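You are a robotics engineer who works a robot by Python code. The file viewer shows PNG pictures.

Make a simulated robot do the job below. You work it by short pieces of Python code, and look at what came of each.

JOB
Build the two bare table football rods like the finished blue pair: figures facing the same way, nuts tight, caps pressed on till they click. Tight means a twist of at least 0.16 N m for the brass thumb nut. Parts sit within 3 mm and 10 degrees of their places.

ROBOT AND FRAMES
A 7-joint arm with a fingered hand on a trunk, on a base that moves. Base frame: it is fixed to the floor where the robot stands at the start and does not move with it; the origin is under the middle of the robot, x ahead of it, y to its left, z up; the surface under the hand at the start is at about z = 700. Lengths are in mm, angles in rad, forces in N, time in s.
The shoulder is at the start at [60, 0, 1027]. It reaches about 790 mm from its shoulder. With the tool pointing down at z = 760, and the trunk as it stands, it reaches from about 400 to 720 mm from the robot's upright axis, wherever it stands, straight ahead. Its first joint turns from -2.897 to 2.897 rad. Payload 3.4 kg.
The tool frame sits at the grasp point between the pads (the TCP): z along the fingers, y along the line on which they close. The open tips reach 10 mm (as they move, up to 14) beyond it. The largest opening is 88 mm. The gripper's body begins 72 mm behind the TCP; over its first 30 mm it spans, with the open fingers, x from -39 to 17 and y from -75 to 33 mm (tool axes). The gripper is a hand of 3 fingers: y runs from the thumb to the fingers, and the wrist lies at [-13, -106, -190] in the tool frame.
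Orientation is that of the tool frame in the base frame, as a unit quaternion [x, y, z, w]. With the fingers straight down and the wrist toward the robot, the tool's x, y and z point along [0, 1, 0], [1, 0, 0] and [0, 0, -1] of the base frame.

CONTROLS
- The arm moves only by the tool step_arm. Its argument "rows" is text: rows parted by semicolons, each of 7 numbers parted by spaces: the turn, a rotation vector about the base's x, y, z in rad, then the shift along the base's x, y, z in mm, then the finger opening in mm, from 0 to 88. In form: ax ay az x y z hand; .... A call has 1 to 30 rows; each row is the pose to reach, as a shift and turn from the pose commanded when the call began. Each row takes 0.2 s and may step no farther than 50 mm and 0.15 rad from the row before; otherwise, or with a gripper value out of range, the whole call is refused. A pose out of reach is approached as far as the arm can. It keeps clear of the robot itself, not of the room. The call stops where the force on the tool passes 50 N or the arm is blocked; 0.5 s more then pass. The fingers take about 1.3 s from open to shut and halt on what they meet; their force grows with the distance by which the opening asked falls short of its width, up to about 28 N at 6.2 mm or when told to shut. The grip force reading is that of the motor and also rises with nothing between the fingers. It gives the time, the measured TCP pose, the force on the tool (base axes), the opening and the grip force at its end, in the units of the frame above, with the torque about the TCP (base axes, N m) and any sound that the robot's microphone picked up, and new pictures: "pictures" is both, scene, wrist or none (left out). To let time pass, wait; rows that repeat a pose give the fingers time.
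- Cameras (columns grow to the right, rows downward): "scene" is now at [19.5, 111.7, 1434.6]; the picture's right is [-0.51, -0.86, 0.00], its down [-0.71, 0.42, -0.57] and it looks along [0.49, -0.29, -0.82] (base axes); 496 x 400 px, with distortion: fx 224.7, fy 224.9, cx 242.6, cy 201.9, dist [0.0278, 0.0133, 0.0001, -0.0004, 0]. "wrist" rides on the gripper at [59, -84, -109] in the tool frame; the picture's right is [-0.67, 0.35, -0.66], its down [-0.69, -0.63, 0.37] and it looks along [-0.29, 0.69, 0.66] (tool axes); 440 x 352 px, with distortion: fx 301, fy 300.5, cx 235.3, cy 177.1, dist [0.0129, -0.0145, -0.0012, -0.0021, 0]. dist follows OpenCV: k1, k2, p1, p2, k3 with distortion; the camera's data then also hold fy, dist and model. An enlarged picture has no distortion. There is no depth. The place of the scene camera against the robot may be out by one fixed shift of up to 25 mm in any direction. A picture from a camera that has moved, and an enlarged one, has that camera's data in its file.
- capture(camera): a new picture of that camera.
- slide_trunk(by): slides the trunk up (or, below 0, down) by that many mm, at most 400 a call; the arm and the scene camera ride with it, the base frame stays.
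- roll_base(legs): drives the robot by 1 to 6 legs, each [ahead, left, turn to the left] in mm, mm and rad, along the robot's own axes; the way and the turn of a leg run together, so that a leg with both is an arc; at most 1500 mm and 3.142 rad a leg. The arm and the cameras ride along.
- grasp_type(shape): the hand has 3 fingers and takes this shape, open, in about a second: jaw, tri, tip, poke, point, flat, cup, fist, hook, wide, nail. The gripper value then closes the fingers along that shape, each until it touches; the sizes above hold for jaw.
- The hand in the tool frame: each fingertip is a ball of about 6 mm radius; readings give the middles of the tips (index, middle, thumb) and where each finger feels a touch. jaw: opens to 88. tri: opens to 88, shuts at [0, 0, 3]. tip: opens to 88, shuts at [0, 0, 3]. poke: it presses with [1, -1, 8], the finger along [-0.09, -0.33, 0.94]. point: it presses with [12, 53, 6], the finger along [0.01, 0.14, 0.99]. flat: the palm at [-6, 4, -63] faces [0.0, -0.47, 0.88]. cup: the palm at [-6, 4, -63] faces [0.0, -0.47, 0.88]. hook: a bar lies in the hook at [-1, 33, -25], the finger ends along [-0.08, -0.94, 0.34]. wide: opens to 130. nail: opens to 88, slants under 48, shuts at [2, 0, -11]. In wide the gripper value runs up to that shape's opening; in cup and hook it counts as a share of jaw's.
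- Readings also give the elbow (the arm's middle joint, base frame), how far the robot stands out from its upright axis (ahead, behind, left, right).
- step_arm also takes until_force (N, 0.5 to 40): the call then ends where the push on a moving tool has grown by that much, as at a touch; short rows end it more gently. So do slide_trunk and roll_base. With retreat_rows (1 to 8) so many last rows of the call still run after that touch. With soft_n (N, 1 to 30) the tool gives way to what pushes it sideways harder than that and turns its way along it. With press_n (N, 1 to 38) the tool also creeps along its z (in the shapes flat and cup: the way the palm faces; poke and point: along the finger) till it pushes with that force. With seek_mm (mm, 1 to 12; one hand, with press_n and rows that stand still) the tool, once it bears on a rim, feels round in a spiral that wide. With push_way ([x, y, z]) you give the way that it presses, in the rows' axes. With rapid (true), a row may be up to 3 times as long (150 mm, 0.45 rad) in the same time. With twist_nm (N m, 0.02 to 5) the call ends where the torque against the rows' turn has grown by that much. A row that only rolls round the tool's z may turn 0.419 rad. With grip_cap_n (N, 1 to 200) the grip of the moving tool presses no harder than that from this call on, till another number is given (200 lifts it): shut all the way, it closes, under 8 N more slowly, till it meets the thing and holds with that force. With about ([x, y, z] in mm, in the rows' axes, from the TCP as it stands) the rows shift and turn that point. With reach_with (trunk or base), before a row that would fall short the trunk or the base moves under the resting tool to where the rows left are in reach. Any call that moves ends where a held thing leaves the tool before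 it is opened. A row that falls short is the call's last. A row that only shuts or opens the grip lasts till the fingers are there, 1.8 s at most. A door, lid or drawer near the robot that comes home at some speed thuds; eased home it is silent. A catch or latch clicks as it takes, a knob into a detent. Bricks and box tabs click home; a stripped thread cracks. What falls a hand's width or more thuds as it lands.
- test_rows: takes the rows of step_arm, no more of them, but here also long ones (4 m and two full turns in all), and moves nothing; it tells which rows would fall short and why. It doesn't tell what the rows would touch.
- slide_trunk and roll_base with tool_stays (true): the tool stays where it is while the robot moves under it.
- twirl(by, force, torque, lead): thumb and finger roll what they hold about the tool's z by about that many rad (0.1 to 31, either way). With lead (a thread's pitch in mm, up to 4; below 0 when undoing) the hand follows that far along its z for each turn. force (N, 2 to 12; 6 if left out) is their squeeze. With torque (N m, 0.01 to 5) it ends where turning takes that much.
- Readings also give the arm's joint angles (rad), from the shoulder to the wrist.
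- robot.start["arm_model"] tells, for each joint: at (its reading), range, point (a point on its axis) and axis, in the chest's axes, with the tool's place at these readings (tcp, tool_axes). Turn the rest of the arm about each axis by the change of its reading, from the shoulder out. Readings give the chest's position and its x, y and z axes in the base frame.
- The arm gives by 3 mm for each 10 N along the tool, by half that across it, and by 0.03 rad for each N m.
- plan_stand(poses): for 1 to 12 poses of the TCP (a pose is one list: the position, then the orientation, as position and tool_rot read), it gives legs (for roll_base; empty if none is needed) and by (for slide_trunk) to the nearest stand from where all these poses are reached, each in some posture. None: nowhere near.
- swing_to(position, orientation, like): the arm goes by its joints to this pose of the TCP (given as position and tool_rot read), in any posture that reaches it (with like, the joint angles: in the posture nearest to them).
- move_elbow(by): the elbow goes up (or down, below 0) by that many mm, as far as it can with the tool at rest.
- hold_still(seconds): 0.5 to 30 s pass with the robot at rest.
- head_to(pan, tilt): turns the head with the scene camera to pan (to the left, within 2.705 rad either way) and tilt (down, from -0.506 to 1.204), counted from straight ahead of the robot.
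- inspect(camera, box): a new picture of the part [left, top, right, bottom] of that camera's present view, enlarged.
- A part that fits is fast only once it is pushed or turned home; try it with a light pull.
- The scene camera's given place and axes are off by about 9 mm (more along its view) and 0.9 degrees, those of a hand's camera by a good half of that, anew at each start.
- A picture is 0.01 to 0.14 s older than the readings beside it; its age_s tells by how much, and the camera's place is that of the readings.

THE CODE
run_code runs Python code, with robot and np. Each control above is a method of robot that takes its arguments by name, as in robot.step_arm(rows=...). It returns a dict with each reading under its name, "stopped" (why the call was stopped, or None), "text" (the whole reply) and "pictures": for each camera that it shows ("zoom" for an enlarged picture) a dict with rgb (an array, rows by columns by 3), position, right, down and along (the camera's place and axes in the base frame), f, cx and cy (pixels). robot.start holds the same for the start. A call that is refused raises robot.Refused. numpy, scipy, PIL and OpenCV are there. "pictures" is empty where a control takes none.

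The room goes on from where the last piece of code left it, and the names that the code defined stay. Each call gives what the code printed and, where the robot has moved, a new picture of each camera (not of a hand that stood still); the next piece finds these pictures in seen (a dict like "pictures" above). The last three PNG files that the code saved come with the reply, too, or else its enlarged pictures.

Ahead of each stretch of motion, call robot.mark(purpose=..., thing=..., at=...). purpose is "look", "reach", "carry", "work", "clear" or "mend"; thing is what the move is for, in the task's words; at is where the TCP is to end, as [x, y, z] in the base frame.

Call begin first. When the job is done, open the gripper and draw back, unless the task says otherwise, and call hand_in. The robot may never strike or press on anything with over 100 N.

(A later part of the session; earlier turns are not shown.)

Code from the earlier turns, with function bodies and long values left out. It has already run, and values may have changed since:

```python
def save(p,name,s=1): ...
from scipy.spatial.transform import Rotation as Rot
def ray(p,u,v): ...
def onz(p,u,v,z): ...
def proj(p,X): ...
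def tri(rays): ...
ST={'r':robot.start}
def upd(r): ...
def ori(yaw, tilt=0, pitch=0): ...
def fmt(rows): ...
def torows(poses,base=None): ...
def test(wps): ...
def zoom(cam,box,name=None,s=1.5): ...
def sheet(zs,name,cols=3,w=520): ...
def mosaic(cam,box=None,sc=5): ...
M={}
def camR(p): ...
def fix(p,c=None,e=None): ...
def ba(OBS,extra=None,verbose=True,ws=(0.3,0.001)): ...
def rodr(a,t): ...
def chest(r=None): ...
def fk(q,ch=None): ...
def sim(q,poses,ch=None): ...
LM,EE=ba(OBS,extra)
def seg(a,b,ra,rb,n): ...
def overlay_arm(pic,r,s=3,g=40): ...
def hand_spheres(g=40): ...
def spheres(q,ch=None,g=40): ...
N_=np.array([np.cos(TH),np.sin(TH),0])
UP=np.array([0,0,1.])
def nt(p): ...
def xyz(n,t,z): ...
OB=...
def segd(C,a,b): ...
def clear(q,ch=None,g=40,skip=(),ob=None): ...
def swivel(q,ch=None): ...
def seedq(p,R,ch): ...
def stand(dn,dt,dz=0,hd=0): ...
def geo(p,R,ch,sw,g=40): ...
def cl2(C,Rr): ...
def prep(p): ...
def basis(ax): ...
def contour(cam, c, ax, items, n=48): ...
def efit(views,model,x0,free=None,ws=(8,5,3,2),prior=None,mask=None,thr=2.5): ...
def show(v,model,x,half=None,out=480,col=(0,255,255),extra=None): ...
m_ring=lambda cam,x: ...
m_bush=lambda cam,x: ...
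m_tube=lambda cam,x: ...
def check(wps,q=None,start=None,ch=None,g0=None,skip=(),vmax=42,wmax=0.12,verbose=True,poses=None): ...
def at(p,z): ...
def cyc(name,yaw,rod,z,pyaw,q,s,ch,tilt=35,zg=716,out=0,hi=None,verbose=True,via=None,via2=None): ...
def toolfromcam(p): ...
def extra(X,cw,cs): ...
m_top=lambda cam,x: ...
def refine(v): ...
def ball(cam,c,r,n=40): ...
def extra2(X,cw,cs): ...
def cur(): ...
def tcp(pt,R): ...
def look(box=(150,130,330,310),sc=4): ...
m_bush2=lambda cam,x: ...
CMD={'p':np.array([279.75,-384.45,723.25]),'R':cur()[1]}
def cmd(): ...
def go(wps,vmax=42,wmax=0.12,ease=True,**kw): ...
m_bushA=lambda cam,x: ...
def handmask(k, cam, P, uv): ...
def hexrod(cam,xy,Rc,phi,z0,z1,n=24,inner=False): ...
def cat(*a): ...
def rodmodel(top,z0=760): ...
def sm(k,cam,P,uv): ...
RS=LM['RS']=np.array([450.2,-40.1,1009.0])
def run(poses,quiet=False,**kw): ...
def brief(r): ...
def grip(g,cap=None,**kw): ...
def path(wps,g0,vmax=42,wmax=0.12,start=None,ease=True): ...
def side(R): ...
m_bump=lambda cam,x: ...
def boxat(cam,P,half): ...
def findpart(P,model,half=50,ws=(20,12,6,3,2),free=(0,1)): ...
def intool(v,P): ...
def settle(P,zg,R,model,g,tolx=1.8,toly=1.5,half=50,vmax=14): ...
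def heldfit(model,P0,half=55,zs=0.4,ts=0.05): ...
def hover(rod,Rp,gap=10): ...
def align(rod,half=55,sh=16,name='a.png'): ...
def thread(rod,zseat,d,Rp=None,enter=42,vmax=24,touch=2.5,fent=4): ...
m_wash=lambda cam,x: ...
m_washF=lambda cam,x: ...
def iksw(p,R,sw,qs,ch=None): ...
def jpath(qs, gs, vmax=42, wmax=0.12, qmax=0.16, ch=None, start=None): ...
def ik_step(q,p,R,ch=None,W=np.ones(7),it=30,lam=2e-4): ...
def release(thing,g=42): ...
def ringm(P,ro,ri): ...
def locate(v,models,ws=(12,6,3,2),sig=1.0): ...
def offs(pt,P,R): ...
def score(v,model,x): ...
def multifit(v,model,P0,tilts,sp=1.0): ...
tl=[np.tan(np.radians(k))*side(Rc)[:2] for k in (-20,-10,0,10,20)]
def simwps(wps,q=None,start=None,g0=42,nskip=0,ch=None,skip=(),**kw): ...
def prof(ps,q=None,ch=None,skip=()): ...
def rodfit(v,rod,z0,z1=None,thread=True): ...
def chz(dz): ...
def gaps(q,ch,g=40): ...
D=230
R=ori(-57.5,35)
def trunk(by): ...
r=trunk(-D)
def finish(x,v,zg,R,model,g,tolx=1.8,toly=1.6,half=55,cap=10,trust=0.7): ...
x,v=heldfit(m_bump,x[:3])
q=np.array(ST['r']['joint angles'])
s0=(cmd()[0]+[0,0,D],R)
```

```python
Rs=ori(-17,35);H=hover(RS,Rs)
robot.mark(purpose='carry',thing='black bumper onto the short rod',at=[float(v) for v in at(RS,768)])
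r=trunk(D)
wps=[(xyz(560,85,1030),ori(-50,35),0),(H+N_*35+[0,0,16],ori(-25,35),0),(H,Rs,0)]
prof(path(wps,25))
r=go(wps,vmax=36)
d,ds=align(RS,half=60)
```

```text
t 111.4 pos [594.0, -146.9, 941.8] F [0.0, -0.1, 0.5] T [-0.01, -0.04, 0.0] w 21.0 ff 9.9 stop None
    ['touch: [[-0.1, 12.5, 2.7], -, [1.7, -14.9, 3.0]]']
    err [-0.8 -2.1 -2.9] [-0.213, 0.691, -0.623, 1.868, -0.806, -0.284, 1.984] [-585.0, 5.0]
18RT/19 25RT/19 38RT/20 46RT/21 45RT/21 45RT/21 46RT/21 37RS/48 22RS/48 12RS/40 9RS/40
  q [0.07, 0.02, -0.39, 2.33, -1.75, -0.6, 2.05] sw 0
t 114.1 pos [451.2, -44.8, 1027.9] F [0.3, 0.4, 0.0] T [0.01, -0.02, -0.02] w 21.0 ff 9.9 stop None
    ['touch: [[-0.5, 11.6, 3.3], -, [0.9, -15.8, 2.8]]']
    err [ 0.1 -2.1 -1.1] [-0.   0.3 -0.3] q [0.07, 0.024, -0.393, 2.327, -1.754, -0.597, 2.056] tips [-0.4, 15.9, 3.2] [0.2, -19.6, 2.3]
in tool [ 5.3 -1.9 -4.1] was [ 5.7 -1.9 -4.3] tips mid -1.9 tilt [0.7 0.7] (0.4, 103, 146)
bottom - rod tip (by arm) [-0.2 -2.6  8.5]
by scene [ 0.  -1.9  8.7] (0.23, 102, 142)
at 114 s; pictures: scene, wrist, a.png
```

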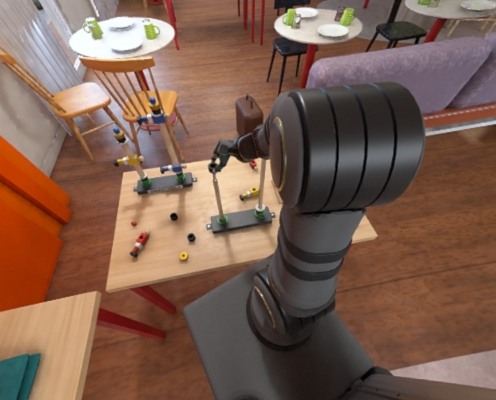

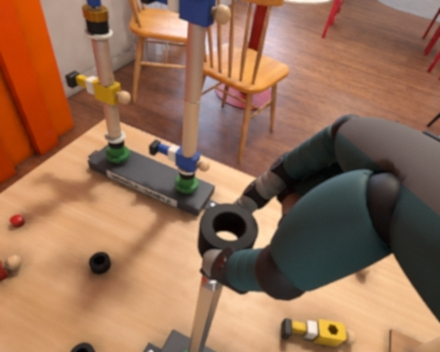

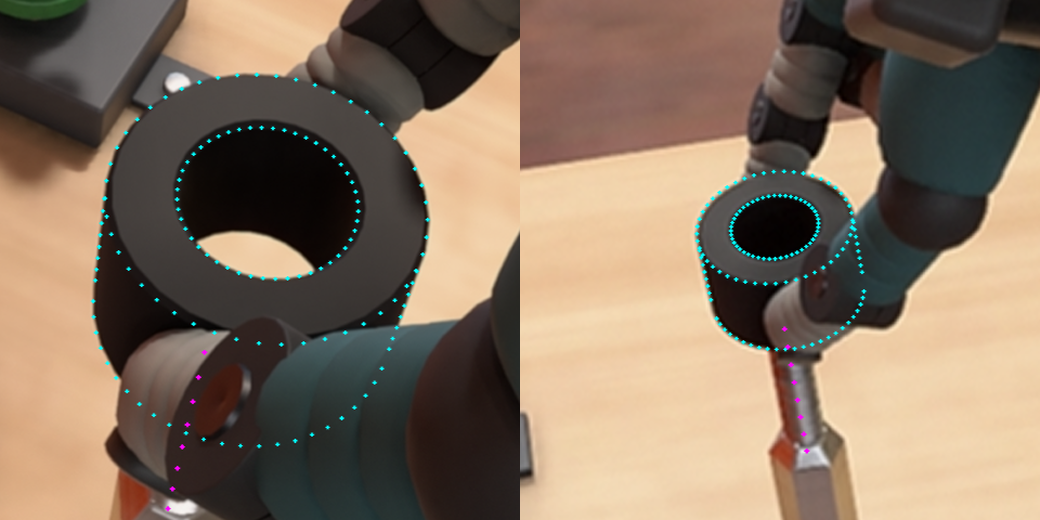

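```python
ok=thread(RS,759,np.array([-0.1,-1.7]))
sheet([zoom('scene',[200,190,250,230]),zoom('wrist',[160,170,310,290])],'a.png')
```

```text
t 116.8 pos [451.3, -42.2, 977.8] F [0.3, 0.0, 0.2] T [-0.04, -0.02, -0.01] w 20.9 ff 10.2 stop None
    ['touch: [[-0.2, 13.0, 2.8], -, [-0.2, -14.7, 3.3]]']
    err [-0.6 -0.9 -0.3] [ 0.1  0.3 -0.4] q [0.087, 0.187, -0.375, 2.361, -1.443, -0.632, 1.728] tips [-0.4, 15.9, 3.2] [-1.2, -18.2, 2.3]
t 119.6 pos [451.6, -42.7, 778.6] F [-0.9, 0.5, 0.6] T [-0.03, 0.01, 0.01] w 22.6 ff 9.5 stop None
    ['touch: [[0.1, 11.6, 3.6], -, [1.2, -15.1, 1.9]]']
    err [ 0.3 -2.1 -0.1] [-0.   0.4 -0.3] q [0.178, 0.977, -0.25, 2.131, -0.81, -0.955, 1.1] tips [0.3, 15.4, 2.7] [1.4, -19.6, 1.8]
t 121.2 pos [451.5, -41.5, 771.0] F [0.2, -0.4, 2.7] T [-0.02, -0.05, -0.01] w 22.4 ff 10.3 stop stopped in row 5: the force on the tool changed by as much as was asked; the commanded pose now lies on the row's line, as far along as the tool got
    ['touch: [[-0.2, 11.3, 3.2], -, [0.0, -14.5, 1.9]]']
    err [ 0.3 -0.8  0. ] [ 0.   0.3 -0.4] q [0.183, 1.011, -0.241, 2.11, -0.794, -0.963, 1.084] tips [0.3, 15.4, 2.7] [-0.3, -19.2, 2.2]
bottom z 759.7192930943694 expected 759
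at 121 s; pictures: scene, wrist, a.png
```

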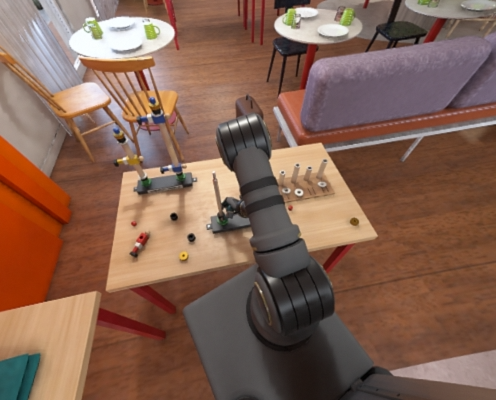

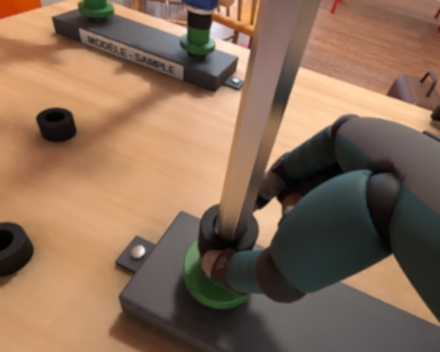

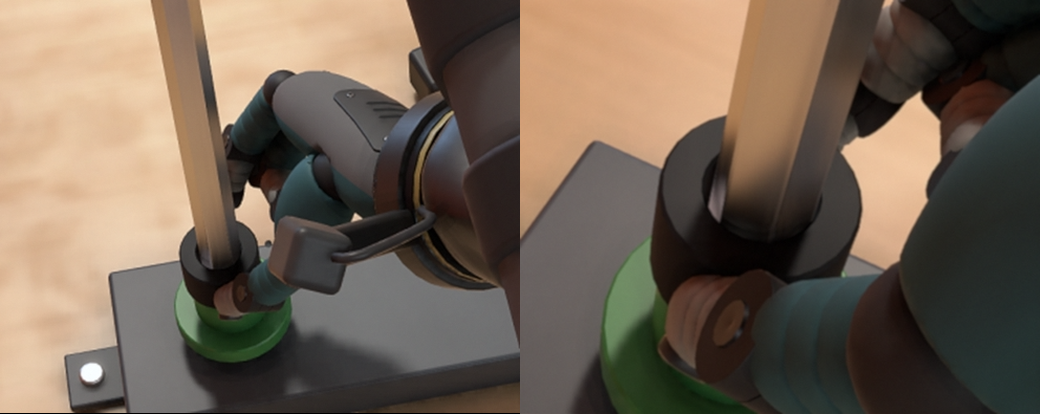

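```python
OB['stackS']=(at(RS,735),at(RS,765),22)
for yaw in (-85,-95):
    R=ori(yaw,35);G=tcp(at(LM['wa2'],717.5),R);print(yaw)
    wps=[(cmd()[0]+side(Rs)*42+[0,0,22],Rs,44),(xyz(362,10,805),ori(-22,35),44),(xyz(360,-90,810),ori(-35,35),46),(xyz(450,-200,790),ori(-65,35),48),(G+[0,0,22],R,50)]
    q=prof(path(wps,44)+[(G,R,46)])
    Hs=tcp(at(RS,1022),Rs)
    w2=[(G+[-3,0,35],R,30),(xyz(440,-190,810),ori(-60,35),30),(xyz(362,-80,870),ori(-32,35),30),(xyz(370,30,960),ori(-20,35),30),(Hs+side(Rs)*30-N_*25+[0,0,14],Rs,30),(Hs,Rs,30)]
    q=prof(path(w2,30,start=(G,R)),q);q=prof(path([(at(Hs,780),Rs,30)],30,start=(Hs,Rs)),q,skip=('RS','stackS'))
```

```text
-85
0stackS/48 13RT/23 4RT/24 16RT/34 25RT/36 34RT/28 48stackT/32 65stackT/32 85stackT/32 95stand/48 94stand/48 91RT/49 79t2/32 61t2/32 50t2/32 45t2/32 43t2/32 43t2/32
  q [0.56, 1.32, -0.4, 1.63, -0.21, -0.66, 1.43] sw 27
45t2/32 47t2/32 57t2/32 76t2/32 92RT/49 99RT/49 103stackT/48 89RT/32 67RT/32 52RT/32 41RT/28 32RT/28 27RT/36! 31RT/33 28RT/33 31RT/24 20RS/40 14RS/40 13RS/40
  q [0.02, 0.03, -0.44, 2.34, -1.72, -0.6, 2.01] sw 1
40RT/21 37RT/21 37RT/21 37RT/21 37RT/21 37RT/21 37RT/21 37RT/21 35stand/40
  q [0.12, 0.98, -0.3, 2.14, -0.8, -1.0, 1.13] sw 17
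-95
0stackS/48 11RT/23 5RT/24 18RT/35 26RT/36 37RT/28 52stackT/32 70stackT/32 92stackT/48 94stand/48 95stand/48 88RT/49 78t2/32 66t2/32 54RT/9 41RT/9 34RT/9 32RT/9 30RT/9
  q [0.46, 1.33, -0.42, 1.66, 0.07, -0.58, 1.4] sw 29
31RT/9 38RT/9 56t2/32 66t2/32 80t2/32 88RT/49 96RT/49 105RT/49 97RT/48 72RT/32 55RT/32 44RT/30 32RT/28 26RT/36! 31RT/33 28RT/33 31RT/24 20RS/40 14RS/40 13RS/40
  q [0.03, 0.03, -0.43, 2.34, -1.72, -0.6, 2.01] sw 1
40RT/21 37RT/21 37RT/21 37RT/21 37RT/21 37RT/21 37RT/21 37RT/21 35stand/40
  q [0.13, 0.98, -0.3, 2.14, -0.8, -0.99, 1.12] sw 17
at 121 s; pictures: none, as the robot has not moved
```

```python
R=ori(-88,35);G=tcp(at(LM['wa2'],717.5),R)
wps=[(cmd()[0]+side(Rs)*23+[0,0,18],Rs,42),(xyz(385,72,808),ori(-22,35),42),(xyz(350,0,812),ori(-28,35),42),(xyz(358,-95,810),ori(-40,35),46),(xyz(450,-200,790),ori(-68,35),48),(G+[0,0,22],R,50)]
q=prof(path(wps,42,vmax=36)+[(G,R,46)])
w2=[(G+[-3,0,35],R,30),(xyz(440,-190,800),ori(-62,35),30),(xyz(355,-80,830),ori(-36,35),30),(xyz(360,30,860),ori(-22,35),30),(xyz(400,72,960),Rs,30),(Hs+side(Rs)*28-N_*16+[0,0,14],Rs,30),(Hs,Rs,30)]
q=prof(path(w2,30,start=(G,R)),q)
```

```text
0stackS/48 14stackS/32 14RS/32 40RS/32 43RT/36 37RT/36 40RT/28 49stackT/32 64stackT/32 83stackT/32 93stackT/48 93stand/48 87RT/49 81t2/32 63t2/32 52t2/32 47t2/32 45t2/32 44RT/9
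  q [0.53, 1.32, -0.4, 1.65, -0.13, -0.64, 1.42] sw 27
45RT/9 49t2/32 57t2/32 75t2/32 88RT/49 96RT/49 97stackT/48 86stackT/32 68RT/32 55RT/32 42RT/28 40RT/36 40RT/33 36RT/33 27RS/32 17RS/32 24RS/32 23RS/40 15RS/40 13RS/40
  q [0.04, 0.03, -0.42, 2.34, -1.72, -0.6, 2.01] sw 1
at 121 s; pictures: none, as the robot has not moved
```

```python
release('black bumper',42)
robot.mark(purpose='reach',thing='white washer',at=[float(v) for v in G])
r=go(wps,vmax=36)
v=mosaic('wrist',[30,0,310,352],3)
rings=lambda *ns:[ringm(LM[n],*((11,8.2) if n[0]=='t' else (17.9,7.8))) for n in ns]
pt,d,mod=locate(v,rings('t2','t3','t4','wa2'))
d=offs(pt,at(LM['wa2'],717.5),R);save(show(v,mod,d*0+pt-toolfromcam(v)[0],out=900),'a.png')
```

```text
t 126.7 pos [406.9, -393.3, 738.9] F [-0.5, -0.8, -0.2] T [0.0, 0.0, 0.03] w 49.7 ff 0.1 stop None
    err [-1.7 -1.6 -2.5] [ 0.1  0.1 -0.2] q [0.541, 1.251, -0.4, 1.695, -0.162, -0.618, 1.417] tips [-0.1, 30.5, 3.6] [0.5, -30.7, 3.1]
cam shift [ 2.1 -0.3 -0.2] (0.51, 270, 390) | seen tcp [ 407.8 -395.2  739.8] reading [ 406.9 -393.3  738.9] cam [ 405.7 -394.9  740. ] cmd [ 408.  -392.5  742. ]
part - pinch: across 0.5 along -2.7 height -20.2
at 127 s; pictures: scene, wrist, a.png
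```

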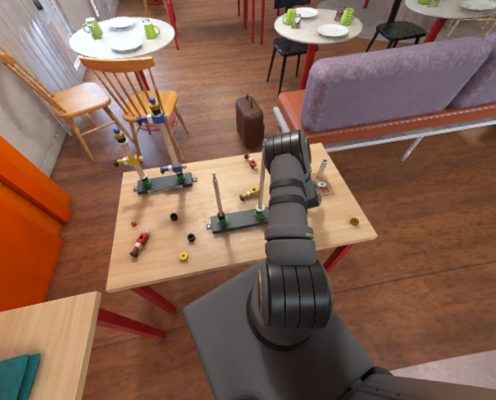

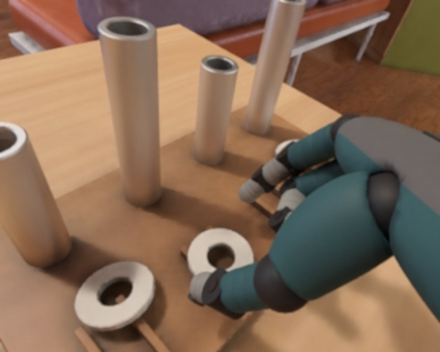

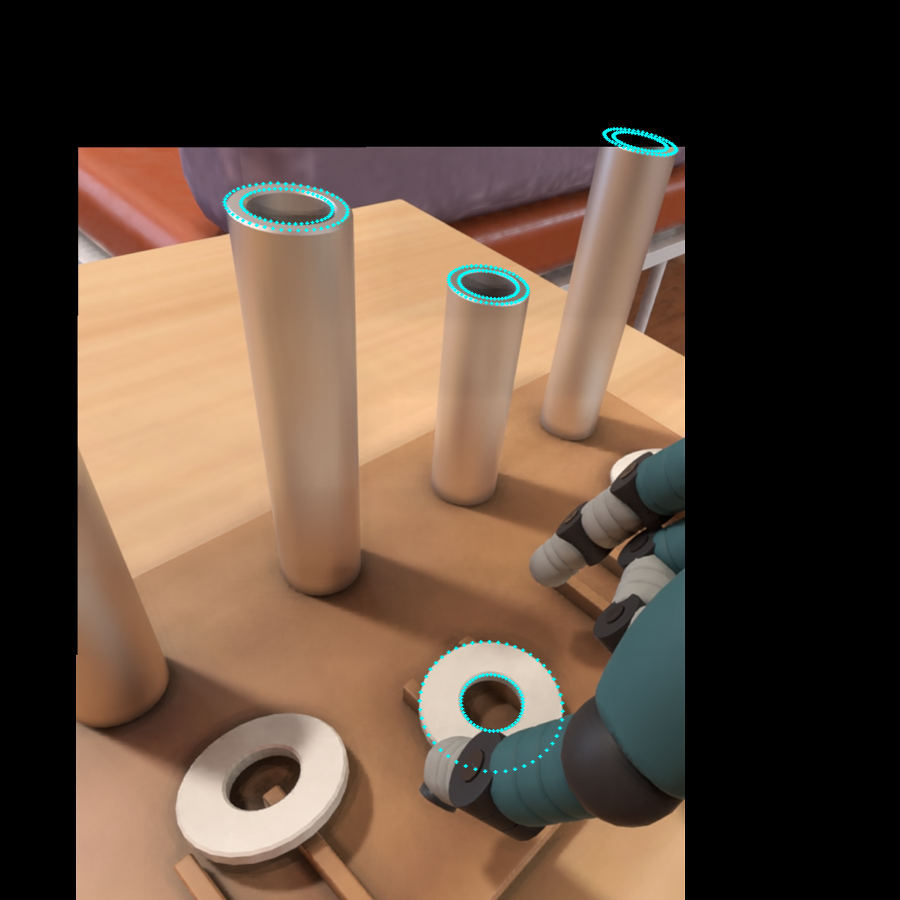

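```python
r=go([(cmd()[0]+d*[0.7,0.7,1]+[0,0,-0.6],R,46)],vmax=10)
v=mosaic('wrist',[30,0,310,352],3)
pt,dd,mod=locate(v,rings('t3','wa2'))
d=offs(pt,at(LM['wa2'],717.5),R)
if max(abs(side(R)@d),abs(R.apply([0,1,0])@d))>1.6 or abs(d[2])>1.1:
    run([(cmd()[0]+d*0.9,R,46)]);v=mosaic('wrist',[30,0,310,352],3);pt,dd,mod=locate(v,rings('t3','wa2'));d=offs(pt,at(LM['wa2'],717.5),R)
if abs(d[2])<1.5:
    grip(0,cap=8);x,v=heldfit(m_wash,at(LM['wa2'],719)-dd,ts=0.1);save(show(v,m_wash,x,out=600),'a.png')
```

```text
t 127.9 pos [409.0, -392.6, 718.2] F [-0.8, 0.4, -0.5] T [-0.01, 0.0, 0.0] w 46.2 ff 0.0 stop None
    err [ 0.1 -1.4 -3.4] [ 0.2  0.1 -0.1] q [0.545, 1.328, -0.389, 1.635, -0.122, -0.63, 1.4] tips [-1.0, 29.3, 4.8] [0.3, -28.9, 2.7]
cam shift [ 1.1 -2.6  0.5] (0.25, 178, 198) | seen tcp [ 408.9 -393.9  717.9] reading [ 409.  -392.6  718.2] cam [ 407.7 -391.3  717.3] cmd [ 408.2 -390.6  721.2]
part - pinch: across -0.6 along -1.5 height 1.8
t 128.7 pos [406.2, -391.3, 720.5] F [-1.0, 0.3, 0.4] T [0.02, -0.01, 0.0] w 46.5 ff 0.0 stop None
    err [-1.7 -2.4 -2.5] [ 0.   0.1 -0.2] q [0.541, 1.318, -0.391, 1.651, -0.122, -0.635, 1.398] tips [-1.0, 29.3, 4.8] [0.2, -30.4, 3.6]
cam shift [1.5 0.4 0.6] (0.32, 178, 198) | seen tcp [ 407.3 -391.7  720.6] reading [ 406.2 -391.3  720.5] cam [ 405.8 -392.1  720. ] cmd [ 407.7 -389.3  722.8]
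part - pinch: across 0.9 along 0.9 height -1.0
t 130.2 pos [406.5, -391.8, 720.7] F [0.6, -0.5, -0.1] T [0.03, 0.0, -0.01] w 27.7 ff 8.7 stop None
    ['mean force: [-0.1, -0.3, 0.22]', 'touch: [[0.7, 14.6, 3.6], -, [-0.3, -18.3, 3.5]]']
    err [-1.4 -2.8 -2.4] [ 0.1  0.2 -0.2] q [0.543, 1.318, -0.391, 1.649, -0.122, -0.634, 1.4] tips [1.2, 19.5, 3.9] [-0.4, -21.9, 1.2]
held [ 408.1 -390.8  719.5] tilt [-0.2 -0.3] (0.49, 86, 128) tool [ 1.4 -1.6  1.7]
at 130 s; pictures: scene, wrist, a.png
```

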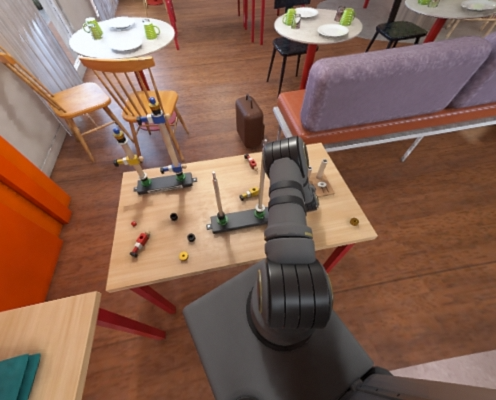

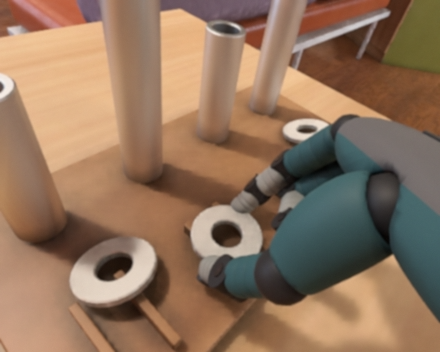

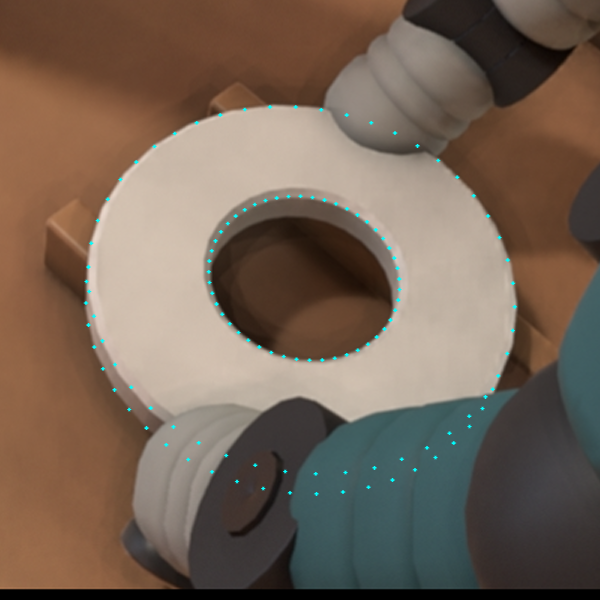

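```python
def rebias(k=0.7): CMD['p']=CMD['p']+k*(cur()[0]-CMD['p'])
rebias(0.75)
HELD={'top':intool(v,x[:3]),'model':m_wash,'h':3.0,'ax':R.inv().apply(UP)}
H=hover(RS,Rs,gap=13)
w2=[(cmd()[0]+[-3,0,35],R,0),(xyz(440,-190,800),ori(-62,35),0),(xyz(355,-80,830),ori(-36,35),0),(xyz(358,30,860),ori(-22,35),0),(xyz(388,68,960),Rs,0),(H+side(Rs)*30-N_*28+[0,0,18],Rs,0),(H,Rs,0)]
ps=path(w2,30,vmax=38);prof(ps);print([(round(np.linalg.norm((p[0]-RS)[:2])),round(p[0][2]-3-RS[2])) for p in ps[-9:]])
robot.mark(purpose='carry',thing='white washer onto the short rod',at=[float(v) for v in at(RS,780)])
r=go(w2,vmax=38)
d,ds=align(RS,half=60)
```

```text
47RT/9 52RT/9 64t2/32 84RT/49 87RT/49 96RT/49 100stackT/48 84stackT/32 74RT/32 68RT/31 58RT/28 54RT/25 44RT/33 41RT/33 40RT/33 37RT/24 33RS/32 35RT/24 19RS/40 9RS/40 6RS/40
  q [0.07, 0.03, -0.39, 2.34, -1.72, -0.6, 2.02] sw 1
[(107, -143), (89, -110), (75, -75), (63, -39), (55, -2), (41, 32), (17, 24), (5, 16), (3, 14)]
t 134.8 pos [450.9, -41.6, 1025.3] F [0.5, 0.3, -0.7] T [0.03, -0.01, 0.05] w 27.8 ff 7.9 stop None
    ['touch: [[0.3, 16.1, 4.1], -, [1.5, -17.7, 1.8]]']
    err [-0.2  0.9 -0. ] [-0.2  0.3 -0.2] q [0.079, 0.028, -0.375, 2.332, -1.735, -0.59, 2.035] tips [1.2, 19.5, 3.9] [1.4, -22.0, 2.3]
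in tool [ 1.9 -1.1  1.8] was [ 1.4 -1.6  1.7] tips mid -1.2 tilt [ 1.5 -1.5] (0.25, 88, 130)
bottom - rod tip (by arm) [ 0.4  1.3 13.2]
by scene [ 1.   1.5 13.2] (0.25, 78, 126)
at 135 s; pictures: scene, wrist, a.png
```

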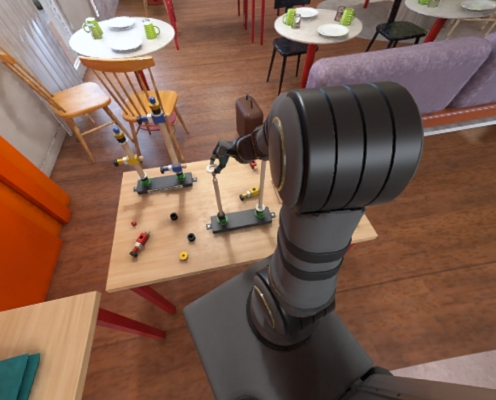

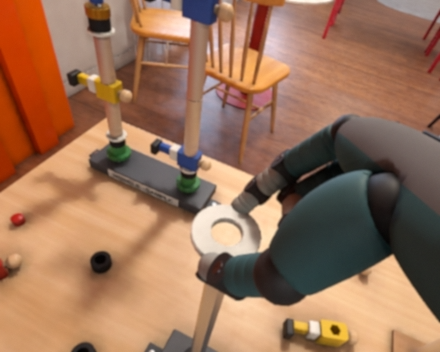

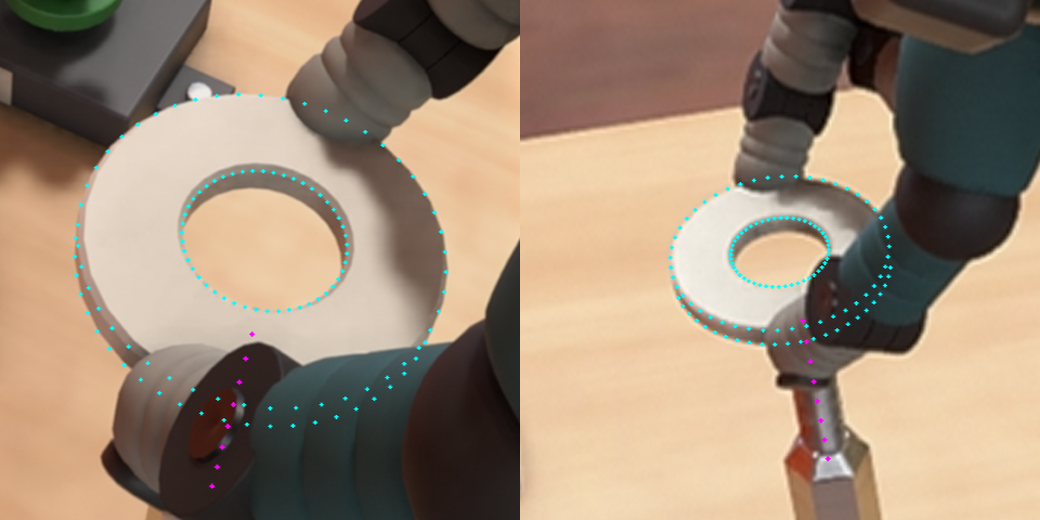

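```python
ok=thread(RS,777,np.array([0.5,1.2]),touch=2)
i0=zoom('wrist',[160,170,310,290])
def line(a,b,n): a=np.array(a,float);b=np.array(b,float);return np.linspace(a,b,n),np.tile((b-a)/np.linalg.norm(b-a),(n,1))
FD=dict(a=-20.,b=18.,w=11.,h=30.,hex=7.9,head=30.,hr=9.,foot=-66.)
def figlocal(cam_l,D):
    # local frame: x toward the head, z up, origin at the hole's top
    a,b,w,h,H=D['a'],D['b'],D['w'],D['h'],D['hex'];o=[]
    for s in (-1,1): o.append(line([a+4,s*w,0],[b-4,s*w,0],12))
    o.append(line([a,-w+4,0],[a,w-4,0],6));o.append(line([b,-w+4,0],[b,w-4,0],6))
    V=[[H*np.cos(k*np.pi/3),H*np.sin(k*np.pi/3),0] for k in range(7)]
    for k in range(6): A,B=np.array(V[k]),np.array(V[k+1]);o.append(line(A+.15*(B-A),A+.85*(B-A),5))
    s=np.sign(cam_l[1]);o.append(line([a+4,s*w,-h],[b-4,s*w,-h],12))
    c=np.array([D['head'],0,-h/2]);d=c-cam_l;d/=np.linalg.norm(d);e1,e2,_=basis(d);t=np.linspace(0,2*np.pi,20,endpoint=False)[:,None]
    o.append((c+D['hr']*(np.cos(t)*e1+np.sin(t)*e2),-np.sin(t)*e1+np.cos(t)*e2))
    return cat(*o)
def figR(x): return Rot.from_rotvec([-x[4],x[3],0])*Rot.from_euler('z',x[5])
def m_fig(cam,x):
    D=dict(FD)
    if len(x)>6: D.update(zip(('a','b','w','h','hex','head','hr'),x[6:]))
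    Rf=figR(x);P,T=figlocal(Rf.inv().apply(cam['position']-x[:3]),D);return Rf.apply(P)+x[:3],Rf.apply(T)
ims=[];FIG={}
x0=[*LM['r1'],0,0,np.radians(-51)]+[FD[k] for k in ('a','b','w','h','hex','head','hr')]
x,e=efit([M['s1'],M['s2'],M['s3']],m_fig,x0,free=[0,1,5]+list(range(6,13)),ws=(8,5,3,2));print(x[:3],np.degrees(x[5]),x[6:],e);FD.update(zip(('a','b','w','h','hex','head','hr'),x[6:]));FIG['r1']=x[:6];ims+=[show(M['s1'],m_fig,x)]
for n,a,V in (('r2',173,['s1','w1','w2','w3']),('ye',-98,['s3','w2','w5'])):
    x,e=efit([M[k] for k in V],m_fig,[*LM[n],0,0,np.radians(a)],free=[0,1,5],ws=(8,5,3,2));print(n,x[:3],np.degrees(x[5]),e);FIG[n]=x;ims+=[show(M[k],m_fig,x) for k in V[-3:]]
sheet(ims+[i0],'a.png',4,400)
```

```text
t 137.8 pos [452.2, -42.9, 977.6] F [-1.3, -0.6, -1.5] T [0.01, -0.02, 0.01] w 27.8 ff 8.6 stop stopped in row 12: the force on the tool changed by as much as was asked; the commanded pose now lies on the row's line, as far along as the tool got
    ['touch: [[1.6, 15.4, 2.7], -, [0.8, -17.9, 2.4]]']
    err [1.1 1.3 0. ] [-0.1  0.2 -0.3] q [0.099, 0.185, -0.365, 2.354, -1.456, -0.632, 1.737] tips [1.2, 18.1, 3.4] [0.2, -22.2, 1.7]
stopped at bottom z 974.5524554108453
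[544.5 253.5 730. ] -50.70964616292761 [-22.7  17.7  11.4  29.7   7.7  30.1   9.6] (0.15, 283, 304)
r2 [ 657.4 -314.2  730. ] 173.64246260190566 (0.29, 371, 395)
ye [ 516.4 -230.5  730. ] -93.5465590462602 (0.46, 270, 297)
at 138 s; pictures: scene, wrist, a.png
```

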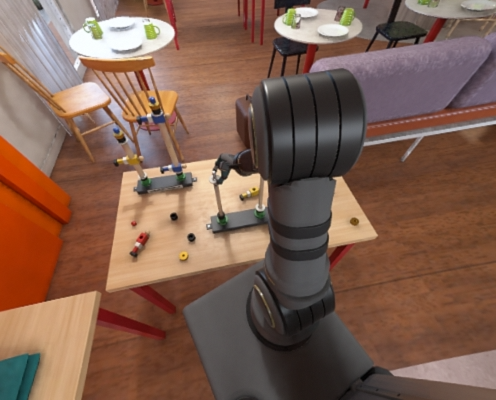

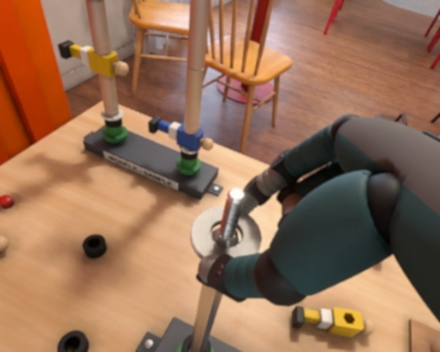

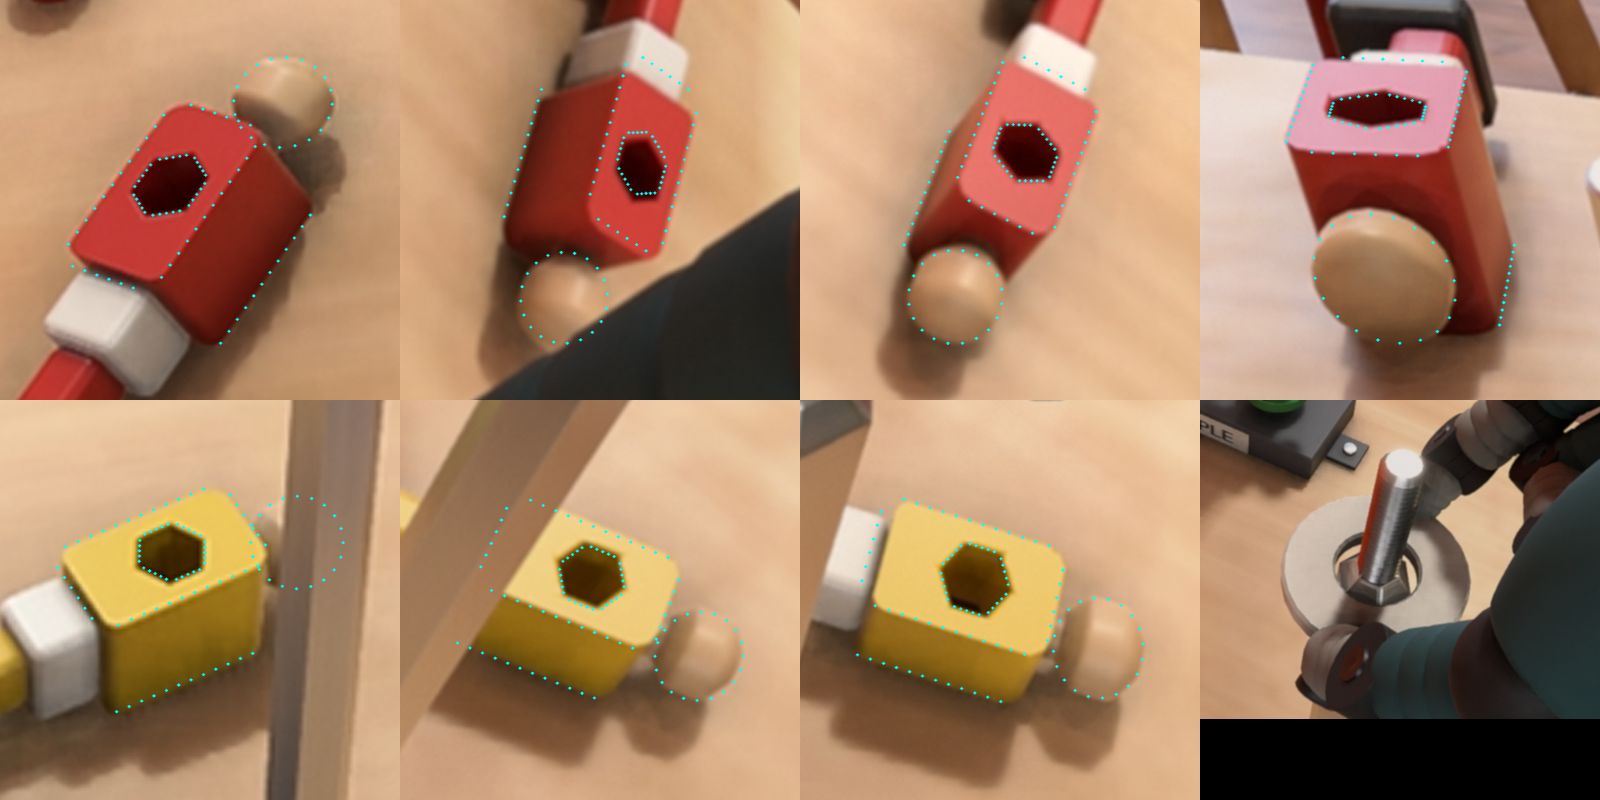

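```python
p,Rc=cur();P0=p+Rc.apply(HELD['top']);v=look(boxat('wrist',P0,60),5);s=mosaic('scene',boxat('scene',P0,18),6)
a=multifit(v,m_wash,toolfromcam(v)[0]+Rc.apply(HELD['top']),tl[1:4],sp=0.5);b=multifit(s,m_wash,P0,tl[1:4],sp=0.5)
for o in (a,b): print(round(o[0],2),o[1][:3]-RS,np.degrees(np.arctan(o[1][3:])),o[2])
print(intool(v,a[1][:3]),HELD['top'],robot.capture(camera='wrist').get('force'))
sheet([show(v,m_wash,a[1],extra=[RS,RS-[0,0,27]],out=700),show(s,m_wash,b[1],extra=[RS,RS-[0,0,27]],out=700)],'a.png',w=700)
```

```text
4.58 [  1.2   0.3 -32.4] [ 1.6 -1.3] (0.49, 72, 128)
7.49 [  1.2  -0.  -31.5] [0.6 0. ] (0.28, 79, 128)
[ 0.9 -0.6  2.7] [ 1.9 -1.1  1.8] None
at 138 s; pictures: a.png
```

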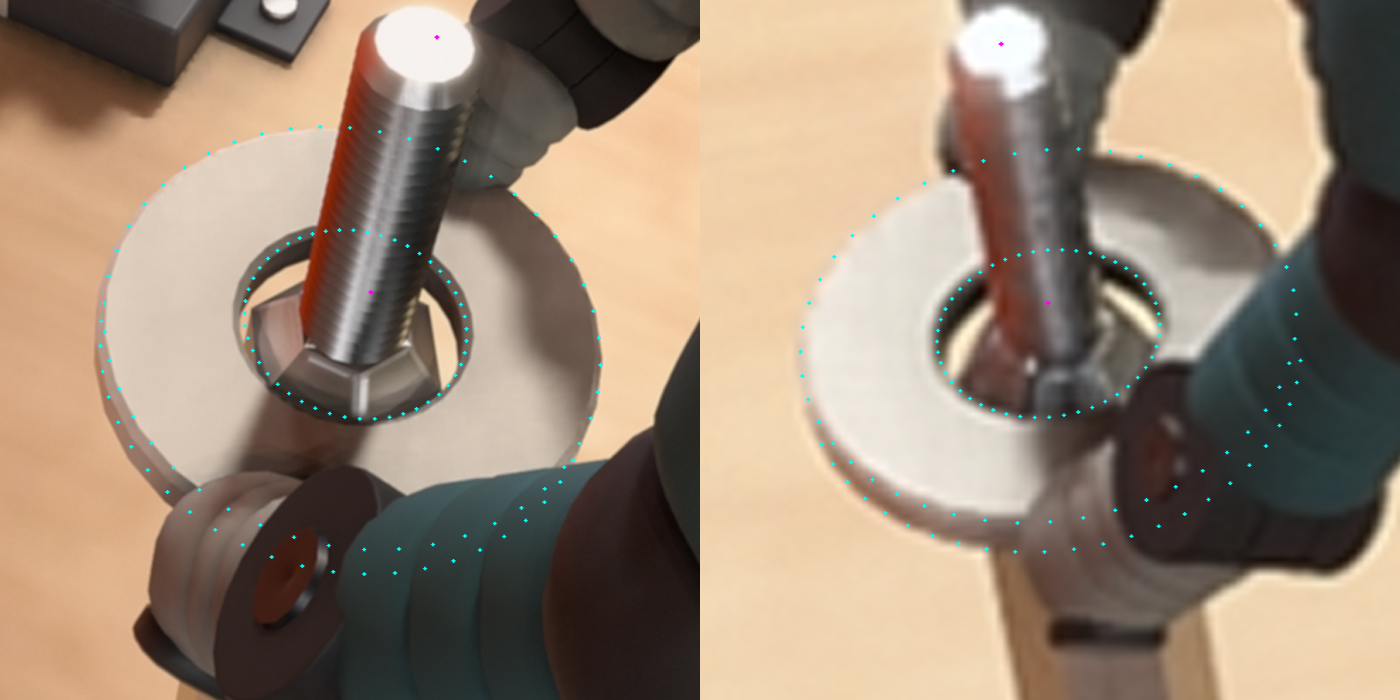

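```python
def lower(zseat,Rp=None,vmax=24,touch=2.5):
    p,Rc=cmd();Rp=Rc if Rp is None else Rp;off=HELD['h']-Rp.apply(HELD['top'])[2]
    if p[2]-off>zseat+16:
        r=go([(at(p,zseat+off+9),Rp,0)],vmax=vmax)
        if r['stopped'] or np.linalg.norm(r['force'])>7: print('force on the way');return False
    r=go([(at(p,zseat+off-5),Rp,0)],vmax=3,ease=False,until_force=touch);print('bottom z',cur()[0][2]-off,'expected',zseat)
    return bool(r['stopped'])
p=cmd()[0]+[-1.2,0.2,0]
r=run([(p,Rs,0),(p-[0,0,3],Rs,0),(p-[0,0,7],Rs,0),(p-[0,0,12],Rs,0)],until_force=4)
if not r['stopped']: ok=lower(777,touch=2)
sheet([zoom('scene',[200,190,250,230]),zoom('wrist',[160,170,310,290])],'a.png')
```

```text
t 139.1 pos [448.7, -42.7, 965.4] F [-0.8, -0.2, 0.1] T [-0.03, 0.0, 0.01] w 27.8 ff 8.5 stop None
    ['touch: [[1.1, 15.7, 3.4], -, [1.9, -18.1, 3.1]]']
    err [-0.4  1.5  0.3] [-0.1  0.2 -0.3] q [0.105, 0.22, -0.361, 2.365, -1.391, -0.648, 1.665] tips [1.2, 18.1, 3.4] [0.2, -22.2, 1.7]
t 141.7 pos [451.9, -42.2, 791.1] F [-0.5, -0.2, 0.3] T [-0.02, 0.01, -0.02] w 27.1 ff 7.7 stop None
    ['touch: [[1.0, 14.7, 3.0], -, [0.9, -18.0, 3.1]]']
    err [2.1 0.5 1.4] [-0.1  0.2 -0.3] q [0.159, 0.929, -0.272, 2.162, -0.829, -0.953, 1.122] tips [1.2, 18.1, 3.4] [0.2, -22.2, 1.7]
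t 143.5 pos [451.2, -42.8, 779.8] F [0.1, -0.8, 0.4] T [-0.02, 0.02, 0.01] w 27.6 ff 7.8 stop stopped in row 5: the force on the tool changed by as much as was asked; the commanded pose now lies on the row's line, as far along as the tool got
    ['touch: [[1.0, 15.4, 2.7], -, [1.2, -17.8, 1.9]]']
    err [1.4 0.4 0. ] [-0.1  0.2 -0.3] q [0.166, 0.97, -0.262, 2.14, -0.812, -0.963, 1.105] tips [1.2, 18.1, 3.4] [0.2, -22.2, 1.7]
bottom z 776.841673983041 expected 777
at 143 s; pictures: scene, wrist, a.png
```

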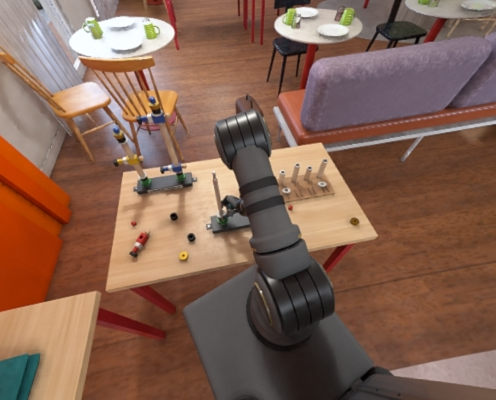

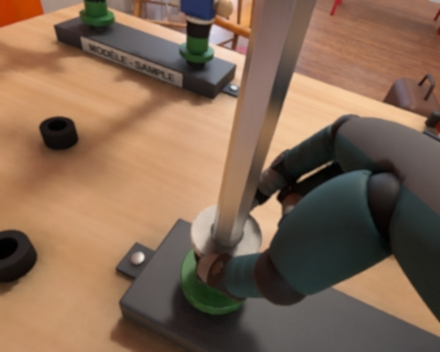

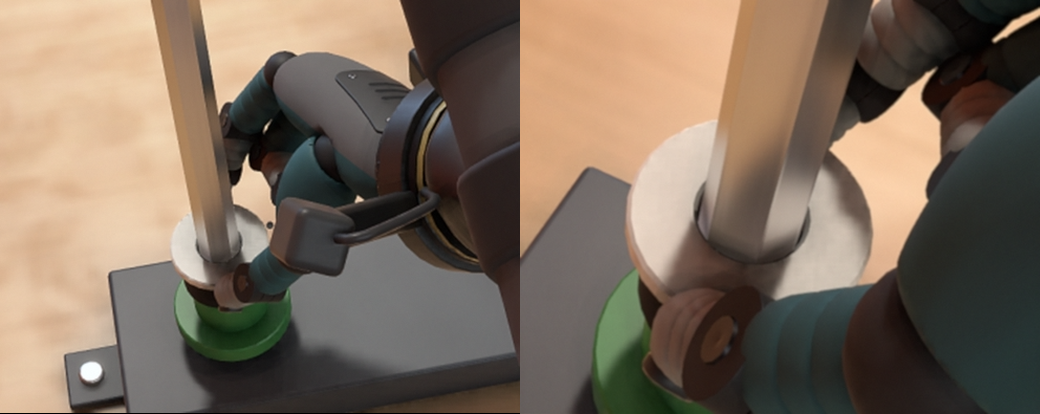

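```python
def figgrasp(x,tilt,pitch,along=-6,zg=716.5):
    yaw=np.degrees(x[5])+90;yaw=(yaw+180)%360-180;R=ori(yaw,tilt,pitch);hd=np.array([np.cos(x[5]),np.sin(x[5]),0])
    return yaw,R,tcp(at(x[:3]+along*hd,zg),R)
OB['stackS']=(at(RS,735),at(RS,768),20)
for tilt,pitch,D in ((45,0,260),(45,-5,260),(45,-9,260),(45,-13,260),(40,-9,260)):
    yaw,R,G=figgrasp(FIG['r2'],tilt,pitch);print(tilt,pitch,D,yaw)
    wps=[(cmd()[0]+side(Rs)*28+[0,0,22],Rs,46),(xyz(445,72,900),ori(-20,36),46),(xyz(500,75,1010),ori(-40,40),46),(xyz(620,20,1030),ori(-72,tilt,pitch/2),46),(G+[0,0,D+30],R,46)]
    q=prof(path(wps,44));print([gaps(q,chz(-z)) for z in (0,120,D)])
    q2=prof(path([(G,R,40)],44,start=(G+[0,0,30],R)),q,chz(-D));print(gaps(q2,chz(-D)))
```

```text
45 0 260 -96.35753739809434
9stackS/32 16RT/23 12RT/23 10RT/23 9RT/23 9RT/23 10RT/21 11RT/21 11RT/21 12RT/21 17RT/21 21RT/20 31RT/20 40RT/19 54RT/17 57RT/16 57RT/15 57RT/15
  q [-0.02, 0.99, -0.71, 1.21, -0.13, 0.27, 1.9] sw 33
[{'RS': (142.2, 14), 'RT': (57.6, 15)}, {'RS': (44.2, 12), 'RT': (21.5, 13)}, {'RS': (7.5, 11), 'RT': (21.5, 13)}]
3RS/11 2RS/11
  q [-0.03, 1.06, -0.73, 1.22, -0.11, 0.22, 1.94] sw 35
{'RS': (2.2, 11), 'RT': (24.6, 13)}
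45 -5 260 -96.35753739809434
9stackS/32 16RT/23 12RT/23 10RT/23 9RT/23 9RT/23 10RT/21 11RT/21 12RT/21 13RT/21 17RT/21 20RT/20 30RT/20 39RT/19 53RT/17 57RT/16 58RT/15 58RT/15
  q [-0.14, 1.08, -0.9, 1.24, 0.08, 0.24, 1.8] sw 44
[{'RS': (122.4, 14), 'RT': (58.4, 15)}, {'RS': (18.5, 12), 'RT': (37.2, 14)}, {'RS': (-11.3, 11), 'RT': (37.2, 14)}]
-14RS/11 -16RS/11
  q [-0.15, 1.15, -0.91, 1.24, 0.1, 0.19, 1.84] sw 46
{'RS': (-16.1, 11), 'RT': (39.6, 14)}
45 -9 260 -96.35753739809434
9stackS/32 16RT/23 12RT/23 10RT/23 9RT/23 9RT/23 10RT/21 12RT/21 12RT/21 13RT/21 18RT/21 20RT/20 30RT/20 38RT/19 53RT/19 58RT/16 60RT/15 59RT/15
  q [-0.22, 1.17, -1.04, 1.25, 0.24, 0.22, 1.73] sw 52
[{'RS': (106.2, 14), 'RT': (59.9, 15)}, {'RS': (-1.8, 12), 'RT': (48.3, 14)}, {'RS': (-25.0, 12), 'RT': (48.3, 14)}]
-26RS/12 -27RS/12
  q [-0.22, 1.24, -1.04, 1.25, 0.26, 0.18, 1.77] sw 55
{'RS': (-27.6, 12), 'RT': (50.1, 14)}
45 -13 260 -96.35753739809434
9stackS/32 16RT/23 12RT/23 10RT/23 9RT/23 10RT/23 10RT/21 12RT/21 13RT/21 14RT/21 18RT/21 20RT/20 30RT/20 38RT/19 52RT/19 60RT/16 62RT/15 62RT/15
  q [-0.28, 1.26, -1.16, 1.27, 0.39, 0.21, 1.66] sw 61
[{'RS': (89.0, 13), 'RT': (62.2, 15)}, {'RS': (-21.7, 12), 'RT': (56.4, 15)}, {'RS': (-36.1, 12), 'RT': (56.4, 15)}]
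-37RS/12 -38RS/12
  q [-0.28, 1.34, -1.16, 1.26, 0.41, 0.18, 1.7] sw 63
{'RS': (-38.4, 12), 'RT': (57.5, 15)}
40 -9 260 -96.35753739809434
9stackS/32 16RT/23 12RT/23 10RT/23 9RT/23 9RT/23 10RT/21 12RT/21 15RT/21 18RT/21 25RT/21 32RT/20 43RT/20 54RT/19 67RT/17 70RT/16 69RT/15 69RT/15
  q [-0.15, 1.12, -0.93, 1.17, 0.01, 0.34, 1.82] sw 46
[{'RS': (120.0, 14), 'RT': (69.3, 15)}, {'RS': (11.1, 12), 'RT': (48.6, 14)}, {'RS': (-20.0, 12), 'RT': (48.6, 14)}]
-23RS/11 -24RS/11
  q [-0.16, 1.19, -0.94, 1.17, 0.02, 0.3, 1.87] sw 49
{'RS': (-24.4, 11), 'RT': (50.9, 14)}
at 143 s; pictures: none, as the robot has not moved
```

```python
for tilt,pitch,D in ((45,1,240),(45,2,240),(42,0,240),(42,1,240),(38,0,240)):
    yaw,R,G=figgrasp(FIG['r2'],tilt,pitch);print(tilt,pitch,D)
    wps=[(cmd()[0]+side(Rs)*10+[0,0,40],Rs,46),(xyz(437,97,980),ori(-24,35),46),(xyz(500,80,1035),ori(-42,40),46),(xyz(620,20,1030),ori(-72,tilt,pitch/2),46),(G+[0,0,D+30],R,46)]
    q=prof(path(wps,44));print([gaps(q,chz(-z)) for z in (0,120,D,D+30)])
```

```text
45 1 240
9stackS/40 16RS/48 16RS/32 16RS/32 16RS/32 17RS/48 5RS/48 19RS/48 24RT/23 19RT/21 17RT/21 20RT/21 22RT/20 31RT/19 37RT/19 47RT/16 48RT/15 47RT/15 47RT/15
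  q [0.0, 1.01, -0.67, 1.21, -0.18, 0.24, 1.96] sw 32
[{'RS': (131.1, 14), 'RT': (47.7, 15)}, {'RS': (37.0, 12), 'RT': (19.3, 13)}, {'RS': (8.7, 11), 'RT': (19.3, 13)}, {'RS': (8.7, 11), 'RT': (19.3, 13)}]
45 2 240
9stackS/40 16RS/48 16RS/32 16RS/32 16RS/32 17RS/48 5RS/48 19RS/48 24RT/23 19RT/21 16RT/21 20RT/21 22RT/20 31RT/19 37RT/19 47RT/16 48RT/15 47RT/15 47RT/15
  q [0.03, 1.0, -0.62, 1.21, -0.22, 0.25, 1.98] sw 29
[{'RS': (135.2, 14), 'RT': (47.4, 15)}, {'RS': (42.4, 12), 'RT': (15.1, 13)}, {'RS': (13.5, 11), 'RT': (15.1, 13)}, {'RS': (13.5, 11), 'RT': (15.1, 13)}]
42 0 240
9stackS/40 16RS/48 16RS/32 16RS/32 16RS/32 17RS/48 5RS/48 19RS/48 25RT/23 21RT/21 20RT/21 24RT/21 30RT/20 39RT/20 46RT/19 54RT/16 54RT/15 53RT/15 52RT/14
  q [0.04, 1.0, -0.6, 1.17, -0.29, 0.32, 1.98] sw 29
[{'RS': (136.2, 14), 'RT': (52.6, 14)}, {'RS': (41.5, 12), 'RT': (18.7, 13)}, {'RS': (11.1, 11), 'RT': (18.7, 13)}, {'RS': (11.1, 11), 'RT': (18.7, 13)}]
42 1 240
9stackS/40 16RS/48 16RS/32 16RS/32 16RS/32 17RS/48 5RS/48 19RS/48 24RT/23 21RT/21 20RT/21 24RT/21 30RT/20 39RT/20 46RT/19 54RT/16 54RT/15 53RT/15 52RT/14
  q [0.08, 0.99, -0.55, 1.16, -0.34, 0.33, 2.0] sw 26
[{'RS': (140.2, 14), 'RT': (52.0, 14)}, {'RS': (47.1, 12), 'RT': (14.3, 13)}, {'RS': (16.3, 11), 'RT': (14.3, 13)}, {'RS': (16.3, 11), 'RT': (14.3, 13)}]
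38 0 240
9stackS/40 16RS/48 16RS/32 16RS/32 16RS/32 17RS/48 5RS/48 19RS/48 25RT/23 23RT/21 24RT/21 30RT/21 40RT/20 50RT/20 59RT/19 64RT/16 61RT/15 58RT/14 57RT/14
  q [0.16, 0.98, -0.4, 1.09, -0.52, 0.45, 2.03] sw 19
[{'RS': (148.3, 14), 'RT': (57.0, 14)}, {'RS': (56.1, 12), 'RT': (9.8, 12)}, {'RS': (24.3, 11), 'RT': (9.8, 12)}, {'RS': (24.3, 11), 'RT': (9.8, 12)}]
at 143 s; pictures: none, as the robot has not moved
```

```python
D=240;yaw,R,G=figgrasp(FIG['r2'],42,0.5)
wps=[(cmd()[0]+side(Rs)*10+[0,0,40],Rs,46),(xyz(435,97,1010),ori(-24,35),46),(xyz(490,82,1055),ori(-40,40),50),(xyz(620,20,1035),ori(-72,42),60),(G+[0,0,D+34],R,70)]
prof(path(wps,44))
robot.mark(purpose='clear',thing='white washer',at=[float(v) for v in xyz(435,97,1010)]);grip(46,quiet=True)
robot.mark(purpose='reach',thing='far red figure',at=[float(v) for v in G])
r=go(wps,pictures='both');q=np.array(r['joint angles'])
print(swivel(q),[gaps(q,chz(-z)) for z in (0,120,D,D+34)]);q2=prof(path([(G,R,40)],44,start=(G+[0,0,34],R)),q,chz(-D));print(gaps(q2,chz(-D)))
save(overlay_arm(r['pictures']['scene'],r,g=70)[100:800,300:1100],'a.png')
```

```text
9stackS/40 16RS/48 16RS/32 15RS/32 15RS/32 15RS/32 19RS/32 25RS/48 34RT/23 31RT/23 30RT/22 27RT/21 29RT/21 34RT/20 41RT/20 48RT/19 56RT/16 56RT/15 54RT/15 53RT/14
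  q [0.09, 0.97, -0.51, 1.16, -0.44, 0.34, 2.07] sw 24
t 149.7 pos [662.3, -313.3, 990.7] F [0.2, -0.6, 0.3] T [0.0, 0.03, -0.01] w 72.6 ff 0.0 stop None
    err [ 0.7  1.3 -2.2] [ 0.4 -0.1 -0.2] q [0.086, 0.981, -0.525, 1.154, -0.393, 0.346, 2.042] tips [-1.3, 41.2, 4.0] [-0.3, -40.1, 2.6]
24.632263671443035 [{'RS': (141.5, 14), 'RT': (54.1, 14)}, {'RS': (48.2, 12), 'RT': (15.0, 13)}, {'RS': (16.5, 11), 'RT': (15.0, 13)}, {'RS': (16.5, 11), 'RT': (15.0, 13)}]
13RS/11 11RS/11
  q [0.06, 1.06, -0.57, 1.16, -0.4, 0.28, 2.11] sw 28
{'RS': (11.2, 11), 'RT': (18.3, 13)}
at 150 s; pictures: scene, wrist, a.png
```

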